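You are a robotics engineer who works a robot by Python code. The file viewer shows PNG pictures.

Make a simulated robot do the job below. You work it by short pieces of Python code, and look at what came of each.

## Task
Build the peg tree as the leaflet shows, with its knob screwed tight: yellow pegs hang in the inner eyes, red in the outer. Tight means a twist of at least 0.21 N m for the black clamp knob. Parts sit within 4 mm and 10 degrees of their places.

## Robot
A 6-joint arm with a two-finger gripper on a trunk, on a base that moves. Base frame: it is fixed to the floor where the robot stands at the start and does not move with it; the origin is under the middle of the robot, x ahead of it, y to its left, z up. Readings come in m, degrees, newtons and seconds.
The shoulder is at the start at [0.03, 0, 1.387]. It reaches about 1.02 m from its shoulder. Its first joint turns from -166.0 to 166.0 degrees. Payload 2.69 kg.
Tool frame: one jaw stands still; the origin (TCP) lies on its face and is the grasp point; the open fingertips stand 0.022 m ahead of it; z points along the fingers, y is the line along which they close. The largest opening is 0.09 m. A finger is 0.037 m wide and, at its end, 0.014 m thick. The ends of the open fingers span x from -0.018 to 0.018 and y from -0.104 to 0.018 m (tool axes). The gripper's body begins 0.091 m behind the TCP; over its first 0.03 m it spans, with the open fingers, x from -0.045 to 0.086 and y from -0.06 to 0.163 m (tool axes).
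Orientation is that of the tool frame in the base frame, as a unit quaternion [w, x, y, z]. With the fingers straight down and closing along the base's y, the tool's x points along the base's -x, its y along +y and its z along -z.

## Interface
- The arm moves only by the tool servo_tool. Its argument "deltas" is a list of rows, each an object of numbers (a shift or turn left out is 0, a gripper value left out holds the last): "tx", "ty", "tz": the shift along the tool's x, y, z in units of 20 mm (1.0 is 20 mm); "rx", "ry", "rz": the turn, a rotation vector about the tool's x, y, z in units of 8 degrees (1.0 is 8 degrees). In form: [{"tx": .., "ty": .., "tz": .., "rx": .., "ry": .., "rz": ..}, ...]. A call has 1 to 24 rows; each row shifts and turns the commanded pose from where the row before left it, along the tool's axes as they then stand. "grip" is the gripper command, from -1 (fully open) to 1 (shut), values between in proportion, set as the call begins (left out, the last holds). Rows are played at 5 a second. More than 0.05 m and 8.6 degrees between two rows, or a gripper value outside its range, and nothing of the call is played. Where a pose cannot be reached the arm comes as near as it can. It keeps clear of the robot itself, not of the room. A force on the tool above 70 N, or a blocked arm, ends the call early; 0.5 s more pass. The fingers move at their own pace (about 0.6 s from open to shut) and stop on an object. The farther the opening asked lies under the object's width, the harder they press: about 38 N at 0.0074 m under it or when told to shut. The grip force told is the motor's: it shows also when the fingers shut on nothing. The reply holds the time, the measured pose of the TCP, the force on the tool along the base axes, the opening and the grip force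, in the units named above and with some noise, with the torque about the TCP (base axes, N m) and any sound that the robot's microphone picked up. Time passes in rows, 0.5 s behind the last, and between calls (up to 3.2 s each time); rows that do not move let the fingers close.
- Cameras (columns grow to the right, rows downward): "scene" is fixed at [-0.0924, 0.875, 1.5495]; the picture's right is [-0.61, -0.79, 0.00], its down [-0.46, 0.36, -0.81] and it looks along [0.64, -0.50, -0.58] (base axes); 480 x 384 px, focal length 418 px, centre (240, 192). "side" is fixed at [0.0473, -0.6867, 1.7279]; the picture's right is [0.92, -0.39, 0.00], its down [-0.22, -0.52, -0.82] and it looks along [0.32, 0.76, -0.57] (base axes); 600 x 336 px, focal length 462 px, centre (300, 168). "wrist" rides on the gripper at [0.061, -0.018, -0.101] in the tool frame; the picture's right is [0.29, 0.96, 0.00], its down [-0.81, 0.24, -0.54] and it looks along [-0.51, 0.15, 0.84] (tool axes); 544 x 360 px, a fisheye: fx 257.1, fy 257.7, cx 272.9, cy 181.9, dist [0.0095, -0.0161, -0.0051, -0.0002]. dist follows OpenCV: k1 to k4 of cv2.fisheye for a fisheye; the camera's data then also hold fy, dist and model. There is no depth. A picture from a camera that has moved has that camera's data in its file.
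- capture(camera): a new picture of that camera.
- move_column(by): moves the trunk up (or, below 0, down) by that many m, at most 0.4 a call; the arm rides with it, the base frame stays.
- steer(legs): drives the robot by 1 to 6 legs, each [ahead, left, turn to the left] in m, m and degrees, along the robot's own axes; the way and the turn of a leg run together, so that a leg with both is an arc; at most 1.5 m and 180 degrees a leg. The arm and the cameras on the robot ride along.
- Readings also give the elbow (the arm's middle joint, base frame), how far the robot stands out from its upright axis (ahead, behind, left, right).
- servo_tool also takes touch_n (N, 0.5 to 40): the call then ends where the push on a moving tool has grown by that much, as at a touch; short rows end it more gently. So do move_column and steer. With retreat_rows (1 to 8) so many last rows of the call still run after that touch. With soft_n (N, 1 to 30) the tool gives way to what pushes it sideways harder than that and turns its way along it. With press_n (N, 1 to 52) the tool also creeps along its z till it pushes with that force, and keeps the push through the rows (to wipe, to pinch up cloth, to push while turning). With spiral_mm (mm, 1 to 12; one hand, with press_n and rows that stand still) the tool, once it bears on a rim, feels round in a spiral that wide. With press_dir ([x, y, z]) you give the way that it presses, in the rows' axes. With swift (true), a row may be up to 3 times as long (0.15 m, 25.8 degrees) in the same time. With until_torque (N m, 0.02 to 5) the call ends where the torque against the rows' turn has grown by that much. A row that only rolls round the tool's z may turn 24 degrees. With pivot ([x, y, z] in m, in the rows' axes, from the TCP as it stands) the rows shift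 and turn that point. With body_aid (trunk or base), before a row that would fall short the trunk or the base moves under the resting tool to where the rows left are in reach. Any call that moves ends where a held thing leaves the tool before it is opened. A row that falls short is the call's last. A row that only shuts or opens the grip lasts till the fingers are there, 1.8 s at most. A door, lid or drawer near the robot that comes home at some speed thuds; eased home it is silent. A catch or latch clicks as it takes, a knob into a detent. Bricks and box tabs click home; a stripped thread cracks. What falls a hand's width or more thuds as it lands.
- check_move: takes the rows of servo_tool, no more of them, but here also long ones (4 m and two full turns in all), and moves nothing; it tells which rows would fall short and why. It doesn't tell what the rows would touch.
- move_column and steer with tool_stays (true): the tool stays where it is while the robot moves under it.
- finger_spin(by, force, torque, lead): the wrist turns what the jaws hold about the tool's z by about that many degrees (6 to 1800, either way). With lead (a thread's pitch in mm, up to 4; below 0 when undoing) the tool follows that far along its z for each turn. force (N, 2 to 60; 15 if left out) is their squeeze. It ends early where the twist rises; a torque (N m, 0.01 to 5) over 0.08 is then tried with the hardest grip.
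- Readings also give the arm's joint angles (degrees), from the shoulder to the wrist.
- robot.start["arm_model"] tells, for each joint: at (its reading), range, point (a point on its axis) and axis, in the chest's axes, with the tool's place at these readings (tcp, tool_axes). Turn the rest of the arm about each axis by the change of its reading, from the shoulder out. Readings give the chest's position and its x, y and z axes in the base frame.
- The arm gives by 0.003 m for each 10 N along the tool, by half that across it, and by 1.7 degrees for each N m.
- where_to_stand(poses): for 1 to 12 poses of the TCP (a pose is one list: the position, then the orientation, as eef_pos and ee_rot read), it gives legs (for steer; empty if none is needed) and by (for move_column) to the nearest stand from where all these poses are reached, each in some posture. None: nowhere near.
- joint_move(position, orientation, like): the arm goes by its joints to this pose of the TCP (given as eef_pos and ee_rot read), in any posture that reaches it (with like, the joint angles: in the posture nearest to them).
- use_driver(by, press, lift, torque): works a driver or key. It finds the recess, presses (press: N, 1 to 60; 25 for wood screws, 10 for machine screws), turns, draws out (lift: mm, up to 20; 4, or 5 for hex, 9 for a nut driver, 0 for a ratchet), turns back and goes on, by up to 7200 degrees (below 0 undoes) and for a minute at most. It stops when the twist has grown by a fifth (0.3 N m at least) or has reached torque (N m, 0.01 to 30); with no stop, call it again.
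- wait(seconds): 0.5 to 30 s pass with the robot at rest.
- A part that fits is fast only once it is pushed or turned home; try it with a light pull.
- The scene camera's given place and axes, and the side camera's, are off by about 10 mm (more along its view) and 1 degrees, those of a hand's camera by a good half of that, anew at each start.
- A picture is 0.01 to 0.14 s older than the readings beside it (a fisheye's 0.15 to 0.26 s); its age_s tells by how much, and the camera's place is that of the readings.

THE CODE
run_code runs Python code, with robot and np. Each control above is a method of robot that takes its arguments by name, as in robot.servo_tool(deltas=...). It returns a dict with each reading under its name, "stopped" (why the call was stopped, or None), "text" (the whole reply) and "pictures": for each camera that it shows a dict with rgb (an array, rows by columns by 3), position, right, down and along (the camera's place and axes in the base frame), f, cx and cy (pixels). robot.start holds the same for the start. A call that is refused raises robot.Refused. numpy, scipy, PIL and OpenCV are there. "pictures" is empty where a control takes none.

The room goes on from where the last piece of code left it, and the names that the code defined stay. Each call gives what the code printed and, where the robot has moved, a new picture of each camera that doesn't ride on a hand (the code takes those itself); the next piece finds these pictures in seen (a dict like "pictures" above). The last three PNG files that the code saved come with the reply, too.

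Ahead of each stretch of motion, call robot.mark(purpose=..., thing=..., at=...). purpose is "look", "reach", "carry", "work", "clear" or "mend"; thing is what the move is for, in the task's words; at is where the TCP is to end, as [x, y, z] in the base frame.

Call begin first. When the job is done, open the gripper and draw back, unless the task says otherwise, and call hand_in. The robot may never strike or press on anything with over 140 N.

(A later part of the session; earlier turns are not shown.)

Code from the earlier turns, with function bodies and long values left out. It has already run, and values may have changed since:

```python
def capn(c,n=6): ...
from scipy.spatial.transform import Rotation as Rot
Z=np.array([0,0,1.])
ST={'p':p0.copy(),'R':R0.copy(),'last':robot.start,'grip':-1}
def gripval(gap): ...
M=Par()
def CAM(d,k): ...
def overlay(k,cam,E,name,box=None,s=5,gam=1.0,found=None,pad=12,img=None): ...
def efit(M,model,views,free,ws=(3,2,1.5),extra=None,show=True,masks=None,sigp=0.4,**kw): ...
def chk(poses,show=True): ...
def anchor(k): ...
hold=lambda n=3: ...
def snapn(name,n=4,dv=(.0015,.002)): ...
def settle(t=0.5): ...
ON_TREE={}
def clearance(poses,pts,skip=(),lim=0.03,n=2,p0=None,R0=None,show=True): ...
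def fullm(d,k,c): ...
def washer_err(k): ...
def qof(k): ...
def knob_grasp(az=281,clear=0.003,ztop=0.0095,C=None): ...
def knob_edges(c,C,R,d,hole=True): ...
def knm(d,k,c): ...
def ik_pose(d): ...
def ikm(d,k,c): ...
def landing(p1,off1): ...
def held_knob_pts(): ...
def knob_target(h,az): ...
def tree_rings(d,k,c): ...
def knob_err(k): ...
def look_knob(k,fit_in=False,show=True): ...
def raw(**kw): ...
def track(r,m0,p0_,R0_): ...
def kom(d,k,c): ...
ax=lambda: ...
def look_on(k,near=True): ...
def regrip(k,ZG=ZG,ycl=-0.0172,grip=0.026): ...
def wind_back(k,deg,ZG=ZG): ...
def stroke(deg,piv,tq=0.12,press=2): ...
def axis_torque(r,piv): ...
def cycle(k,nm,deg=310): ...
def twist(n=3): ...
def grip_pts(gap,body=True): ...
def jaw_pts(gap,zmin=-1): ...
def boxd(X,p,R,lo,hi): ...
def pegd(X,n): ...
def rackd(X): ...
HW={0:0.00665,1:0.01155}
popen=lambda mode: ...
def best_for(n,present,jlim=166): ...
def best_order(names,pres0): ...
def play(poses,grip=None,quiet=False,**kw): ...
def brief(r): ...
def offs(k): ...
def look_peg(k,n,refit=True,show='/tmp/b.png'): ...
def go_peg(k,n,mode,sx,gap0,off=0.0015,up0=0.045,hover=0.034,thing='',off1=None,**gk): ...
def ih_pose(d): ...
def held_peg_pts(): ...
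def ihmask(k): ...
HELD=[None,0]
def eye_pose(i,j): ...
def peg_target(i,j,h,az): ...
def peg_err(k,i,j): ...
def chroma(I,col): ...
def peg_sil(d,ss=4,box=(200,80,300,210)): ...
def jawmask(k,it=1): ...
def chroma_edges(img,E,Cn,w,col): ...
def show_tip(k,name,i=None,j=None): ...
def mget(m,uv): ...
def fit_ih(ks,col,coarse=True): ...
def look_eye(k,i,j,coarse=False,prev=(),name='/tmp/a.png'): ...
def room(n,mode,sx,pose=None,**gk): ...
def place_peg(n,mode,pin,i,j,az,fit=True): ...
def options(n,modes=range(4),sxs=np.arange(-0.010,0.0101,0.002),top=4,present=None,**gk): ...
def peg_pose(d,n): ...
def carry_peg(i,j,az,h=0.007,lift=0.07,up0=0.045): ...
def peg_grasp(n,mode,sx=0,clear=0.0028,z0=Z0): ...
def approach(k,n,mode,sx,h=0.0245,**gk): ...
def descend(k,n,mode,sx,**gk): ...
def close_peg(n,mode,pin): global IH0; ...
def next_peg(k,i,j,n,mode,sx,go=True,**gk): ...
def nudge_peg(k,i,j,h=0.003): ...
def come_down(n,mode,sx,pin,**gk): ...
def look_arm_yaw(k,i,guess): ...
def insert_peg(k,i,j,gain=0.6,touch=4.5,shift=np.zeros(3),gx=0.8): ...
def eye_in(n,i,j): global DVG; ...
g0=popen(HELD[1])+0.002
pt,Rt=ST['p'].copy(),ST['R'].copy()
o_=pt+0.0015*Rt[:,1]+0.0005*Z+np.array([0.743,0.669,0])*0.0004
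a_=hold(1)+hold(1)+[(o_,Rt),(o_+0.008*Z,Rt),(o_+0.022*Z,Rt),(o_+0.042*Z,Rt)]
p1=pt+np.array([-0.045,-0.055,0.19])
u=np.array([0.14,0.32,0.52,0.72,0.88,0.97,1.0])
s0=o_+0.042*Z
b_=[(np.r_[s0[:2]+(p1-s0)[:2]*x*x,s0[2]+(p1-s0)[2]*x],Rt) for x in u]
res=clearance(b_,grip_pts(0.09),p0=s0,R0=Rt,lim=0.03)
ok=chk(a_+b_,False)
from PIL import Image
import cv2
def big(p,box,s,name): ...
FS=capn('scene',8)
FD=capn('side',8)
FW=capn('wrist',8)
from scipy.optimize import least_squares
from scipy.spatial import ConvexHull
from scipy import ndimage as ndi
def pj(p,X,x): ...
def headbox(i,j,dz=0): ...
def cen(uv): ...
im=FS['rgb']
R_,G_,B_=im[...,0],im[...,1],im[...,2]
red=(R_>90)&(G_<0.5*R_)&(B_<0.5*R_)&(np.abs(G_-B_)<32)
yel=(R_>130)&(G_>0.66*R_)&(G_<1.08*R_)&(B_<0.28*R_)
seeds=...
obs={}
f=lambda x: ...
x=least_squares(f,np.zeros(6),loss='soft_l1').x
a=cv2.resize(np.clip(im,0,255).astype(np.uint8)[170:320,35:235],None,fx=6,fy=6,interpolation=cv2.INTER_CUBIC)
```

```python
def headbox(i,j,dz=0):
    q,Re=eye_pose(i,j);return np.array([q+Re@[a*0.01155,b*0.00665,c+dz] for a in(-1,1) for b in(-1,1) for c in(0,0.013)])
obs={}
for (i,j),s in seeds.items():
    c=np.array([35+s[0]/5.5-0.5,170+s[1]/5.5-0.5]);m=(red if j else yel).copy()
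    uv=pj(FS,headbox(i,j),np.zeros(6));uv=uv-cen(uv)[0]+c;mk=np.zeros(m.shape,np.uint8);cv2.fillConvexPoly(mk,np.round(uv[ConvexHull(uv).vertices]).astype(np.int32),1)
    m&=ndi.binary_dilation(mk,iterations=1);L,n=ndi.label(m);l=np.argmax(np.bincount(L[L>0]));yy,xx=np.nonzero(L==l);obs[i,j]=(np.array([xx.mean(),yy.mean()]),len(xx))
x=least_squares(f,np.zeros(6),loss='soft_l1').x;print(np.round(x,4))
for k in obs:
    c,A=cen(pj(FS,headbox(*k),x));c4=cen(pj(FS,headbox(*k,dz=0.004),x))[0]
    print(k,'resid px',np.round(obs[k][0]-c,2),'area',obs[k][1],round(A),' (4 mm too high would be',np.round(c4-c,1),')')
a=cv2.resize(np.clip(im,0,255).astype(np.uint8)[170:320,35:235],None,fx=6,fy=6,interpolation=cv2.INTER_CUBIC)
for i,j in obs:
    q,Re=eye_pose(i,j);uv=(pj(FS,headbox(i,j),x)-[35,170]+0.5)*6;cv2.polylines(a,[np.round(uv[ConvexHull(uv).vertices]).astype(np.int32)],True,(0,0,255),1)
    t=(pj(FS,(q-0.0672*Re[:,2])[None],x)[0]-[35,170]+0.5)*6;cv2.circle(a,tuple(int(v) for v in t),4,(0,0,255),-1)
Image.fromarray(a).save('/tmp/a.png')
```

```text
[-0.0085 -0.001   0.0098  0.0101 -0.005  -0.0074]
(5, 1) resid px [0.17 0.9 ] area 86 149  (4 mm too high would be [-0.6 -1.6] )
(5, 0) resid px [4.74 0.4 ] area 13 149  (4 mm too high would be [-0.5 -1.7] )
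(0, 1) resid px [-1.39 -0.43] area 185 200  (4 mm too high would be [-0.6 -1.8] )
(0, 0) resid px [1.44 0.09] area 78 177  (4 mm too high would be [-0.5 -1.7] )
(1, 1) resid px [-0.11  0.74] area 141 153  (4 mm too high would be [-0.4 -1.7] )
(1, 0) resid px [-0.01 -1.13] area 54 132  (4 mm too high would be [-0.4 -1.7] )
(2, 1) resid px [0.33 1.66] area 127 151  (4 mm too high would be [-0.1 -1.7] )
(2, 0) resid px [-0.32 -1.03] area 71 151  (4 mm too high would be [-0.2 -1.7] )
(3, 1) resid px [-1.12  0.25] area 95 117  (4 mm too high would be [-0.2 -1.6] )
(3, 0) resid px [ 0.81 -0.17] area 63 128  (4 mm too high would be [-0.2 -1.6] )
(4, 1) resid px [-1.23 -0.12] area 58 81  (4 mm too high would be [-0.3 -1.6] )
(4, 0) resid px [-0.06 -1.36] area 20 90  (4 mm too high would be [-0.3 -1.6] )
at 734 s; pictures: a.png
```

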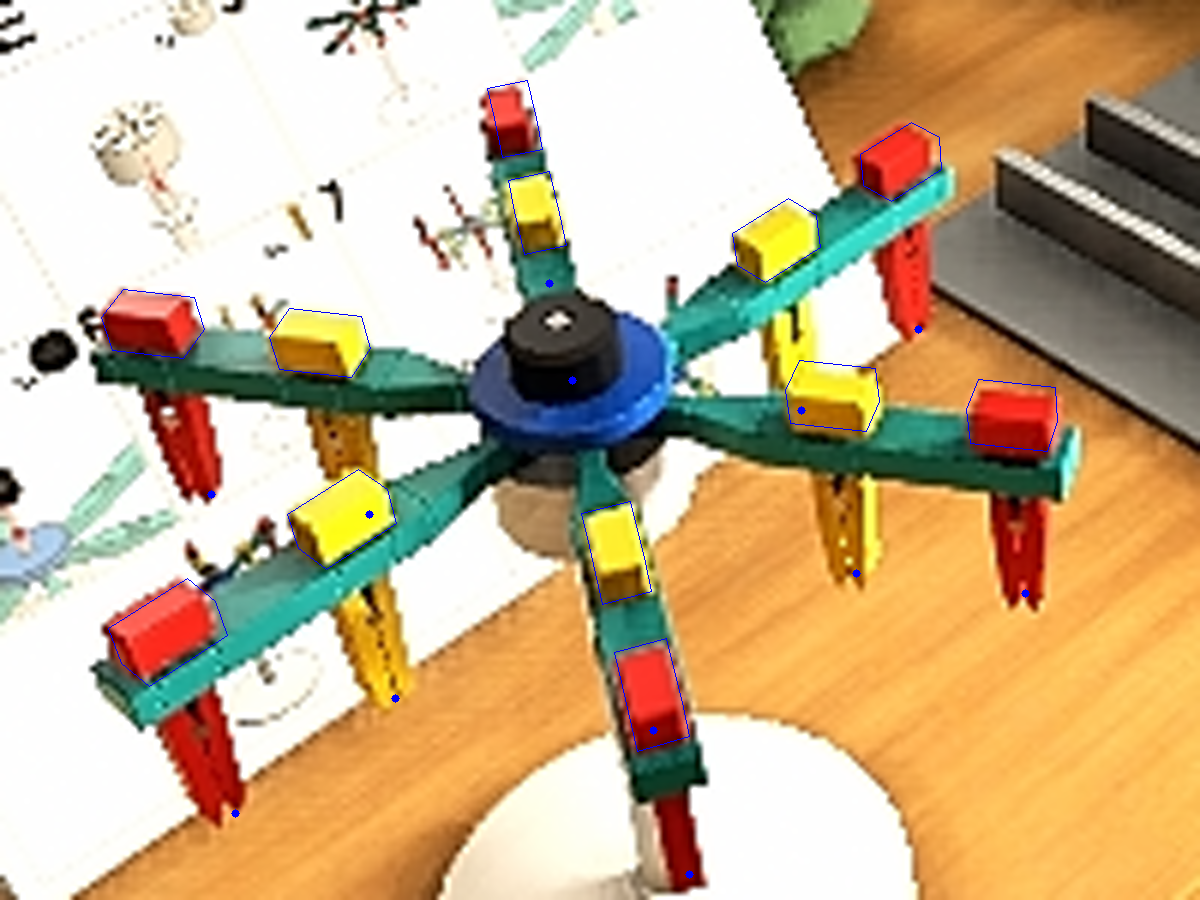

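```python
yel=(R_>120)&(G_>0.6*R_)&(G_<1.1*R_)&(B_<0.55*np.minimum(R_,G_)+15);red=(R_>80)&(G_<0.66*R_)&(np.abs(G_-B_)<30)
for it in range(2):
    for (i,j) in seeds:
        uv=pj(FS,headbox(i,j),x);mk=np.zeros(red.shape,np.uint8);cv2.fillConvexPoly(mk,np.round(uv[ConvexHull(uv).vertices]).astype(np.int32),1)
        m=(red if j else yel)&ndi.binary_dilation(mk,iterations=2);m=ndi.binary_opening(m,np.ones((3,3)));L,n=ndi.label(m);l=np.argmax(np.bincount(L[L>0]));yy,xx=np.nonzero(L==l);obs[i,j]=(np.array([xx.mean(),yy.mean()]),len(xx))
    x=least_squares(f,x,loss='soft_l1').x
for k in obs:
    c,A=cen(pj(FS,headbox(*k),x));print(k,'resid px',np.round(obs[k][0]-c,2),'area',obs[k][1],round(A))
a=cv2.resize(np.clip(im,0,255).astype(np.uint8)[170:320,35:235],None,fx=6,fy=6,interpolation=cv2.INTER_CUBIC)
for i,j in obs:
    q,Re=eye_pose(i,j);uv=(pj(FS,headbox(i,j),x)-[35,170]+0.5)*6;cv2.polylines(a,[np.round(uv[ConvexHull(uv).vertices]).astype(np.int32)],True,(0,0,255),1)
    t=(pj(FS,(q-0.0672*Re[:,2])[None],x)[0]-[35,170]+0.5)*6;cv2.circle(a,tuple(int(v) for v in t),4,(0,0,255),-1)
Image.fromarray(a).save('/tmp/a.png')
try:
    v=snapn('fin',6,(.003,.003));v['held']=[];v['on_tree']=dict(ON_TREE);M.add('dv_fin',M.v['dv_r3w'],[.004]*3+[.006]*3)
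    fm=np.ones((360,544),bool);fm[:,262:]=False;fm[:175,:268]=True;fm[325:]=False
    efit(M,fullm,['fin'],['dv_fin'],ws=(6,4,2.5,1.5),masks=lambda k:fm,thr=5,show=False)
    for i in (2,3,4,5): M.add('ta%d'%i,M.v['ta%d'%i],[.0002,.0002,.0003,.03,.004,.004])
    efit(M,fullm,['fin'],['dv_fin']+['ta%d'%i for i in (2,3,4,5)],ws=(2.5,1.5),masks=lambda k:fm,thr=5,show=False)
    print([round(float(np.degrees(M.v['pyaw']+M.v['ta%d'%n][3])),1) for n in range(6)])
    c=CAM(M.v,'fin');E=fullm(M.v,'fin',c);E=E[E[:,6]>0,:6]
    overlay('fin',c,np.vstack([E]+[np.c_[headbox(i,j)[1::2],np.tile([1,0,0],(4,1))] for i,j in obs]),'/tmp/b.png',box=(140,100,290,280),s=6,gam=0.8)
except Exception as ex: print('ERR',repr(ex))
```

```text
(5, 1) resid px [0.79 0.63] area 123 151
(5, 0) resid px [-0.05 -0.1 ] area 114 151
(0, 1) resid px [-0.82  0.1 ] area 198 203
(0, 0) resid px [ 1.   -0.93] area 163 179
(1, 1) resid px [-0.37  1.23] area 162 156
(1, 0) resid px [ 0.61 -0.52] area 116 135
(2, 1) resid px [0.04 1.78] area 131 152
(2, 0) resid px [ 0.11 -1.04] area 172 152
(3, 1) resid px [-0.99  0.16] area 94 117
(3, 0) resid px [ 0.48 -0.08] area 97 129
(4, 1) resid px [-0.43  0.35] area 69 82
(4, 0) resid px [-0.25 -1.69] area 52 92
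[102.7, 102.4, 101.9, 102.9, 102.6, 102.6]
/tmp/b.png box (140, 100, 290, 280) s 6
at 734 s; pictures: a.png, b.png
```

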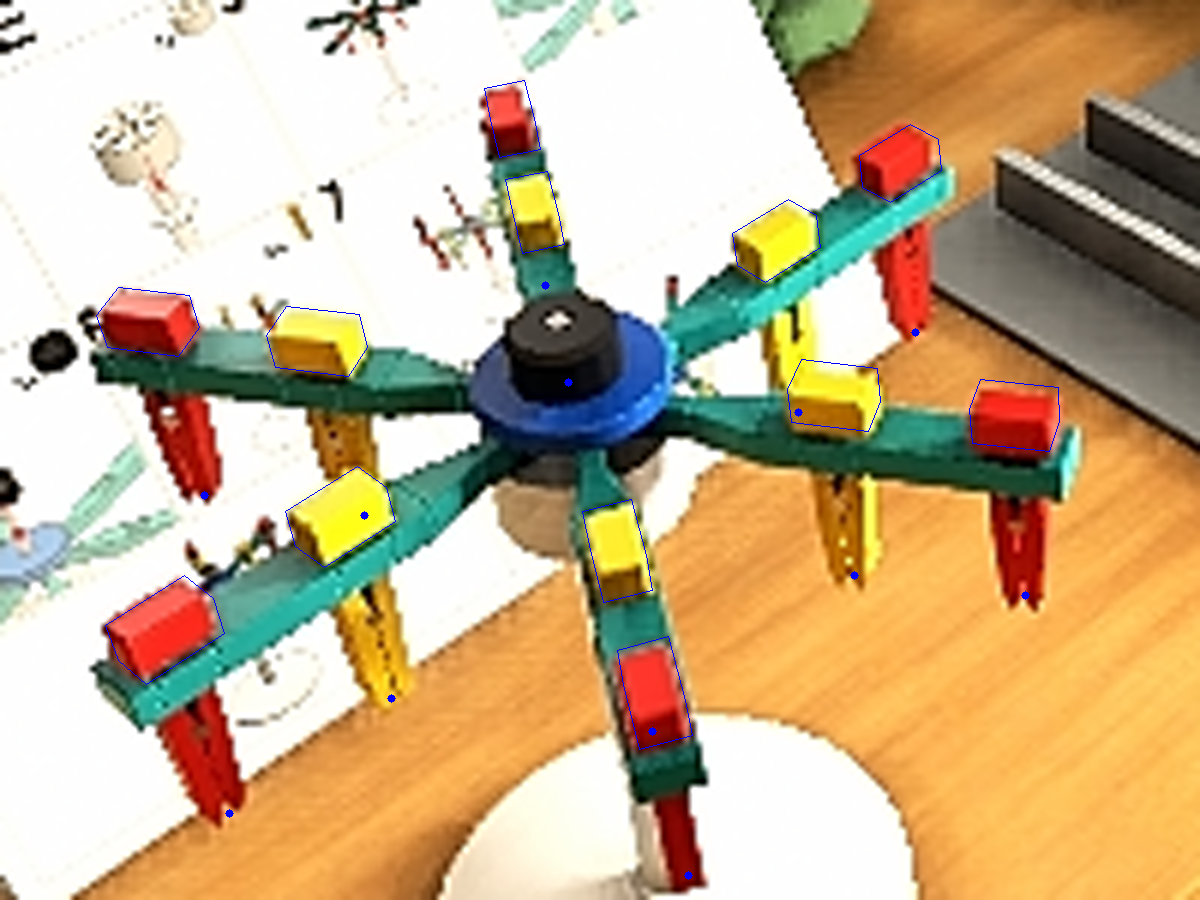

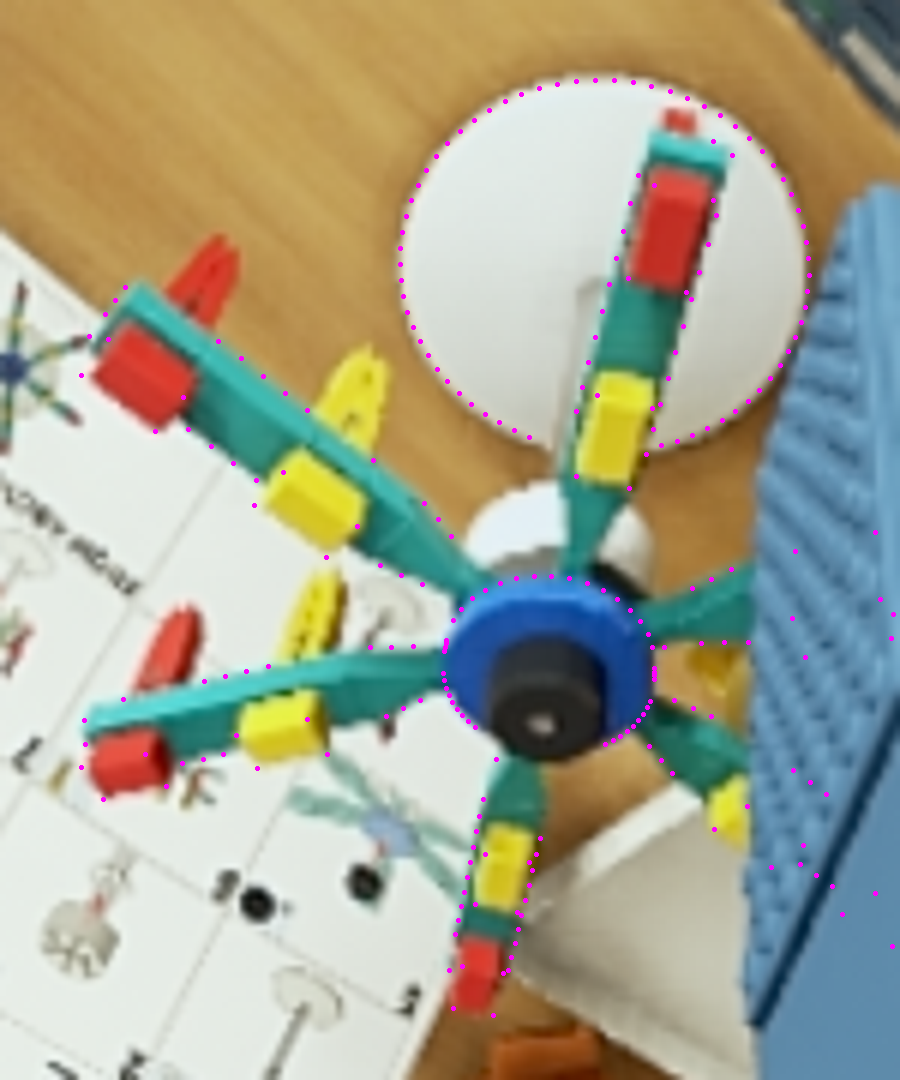

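Request:
hand_in()

```text
Handed in.
```

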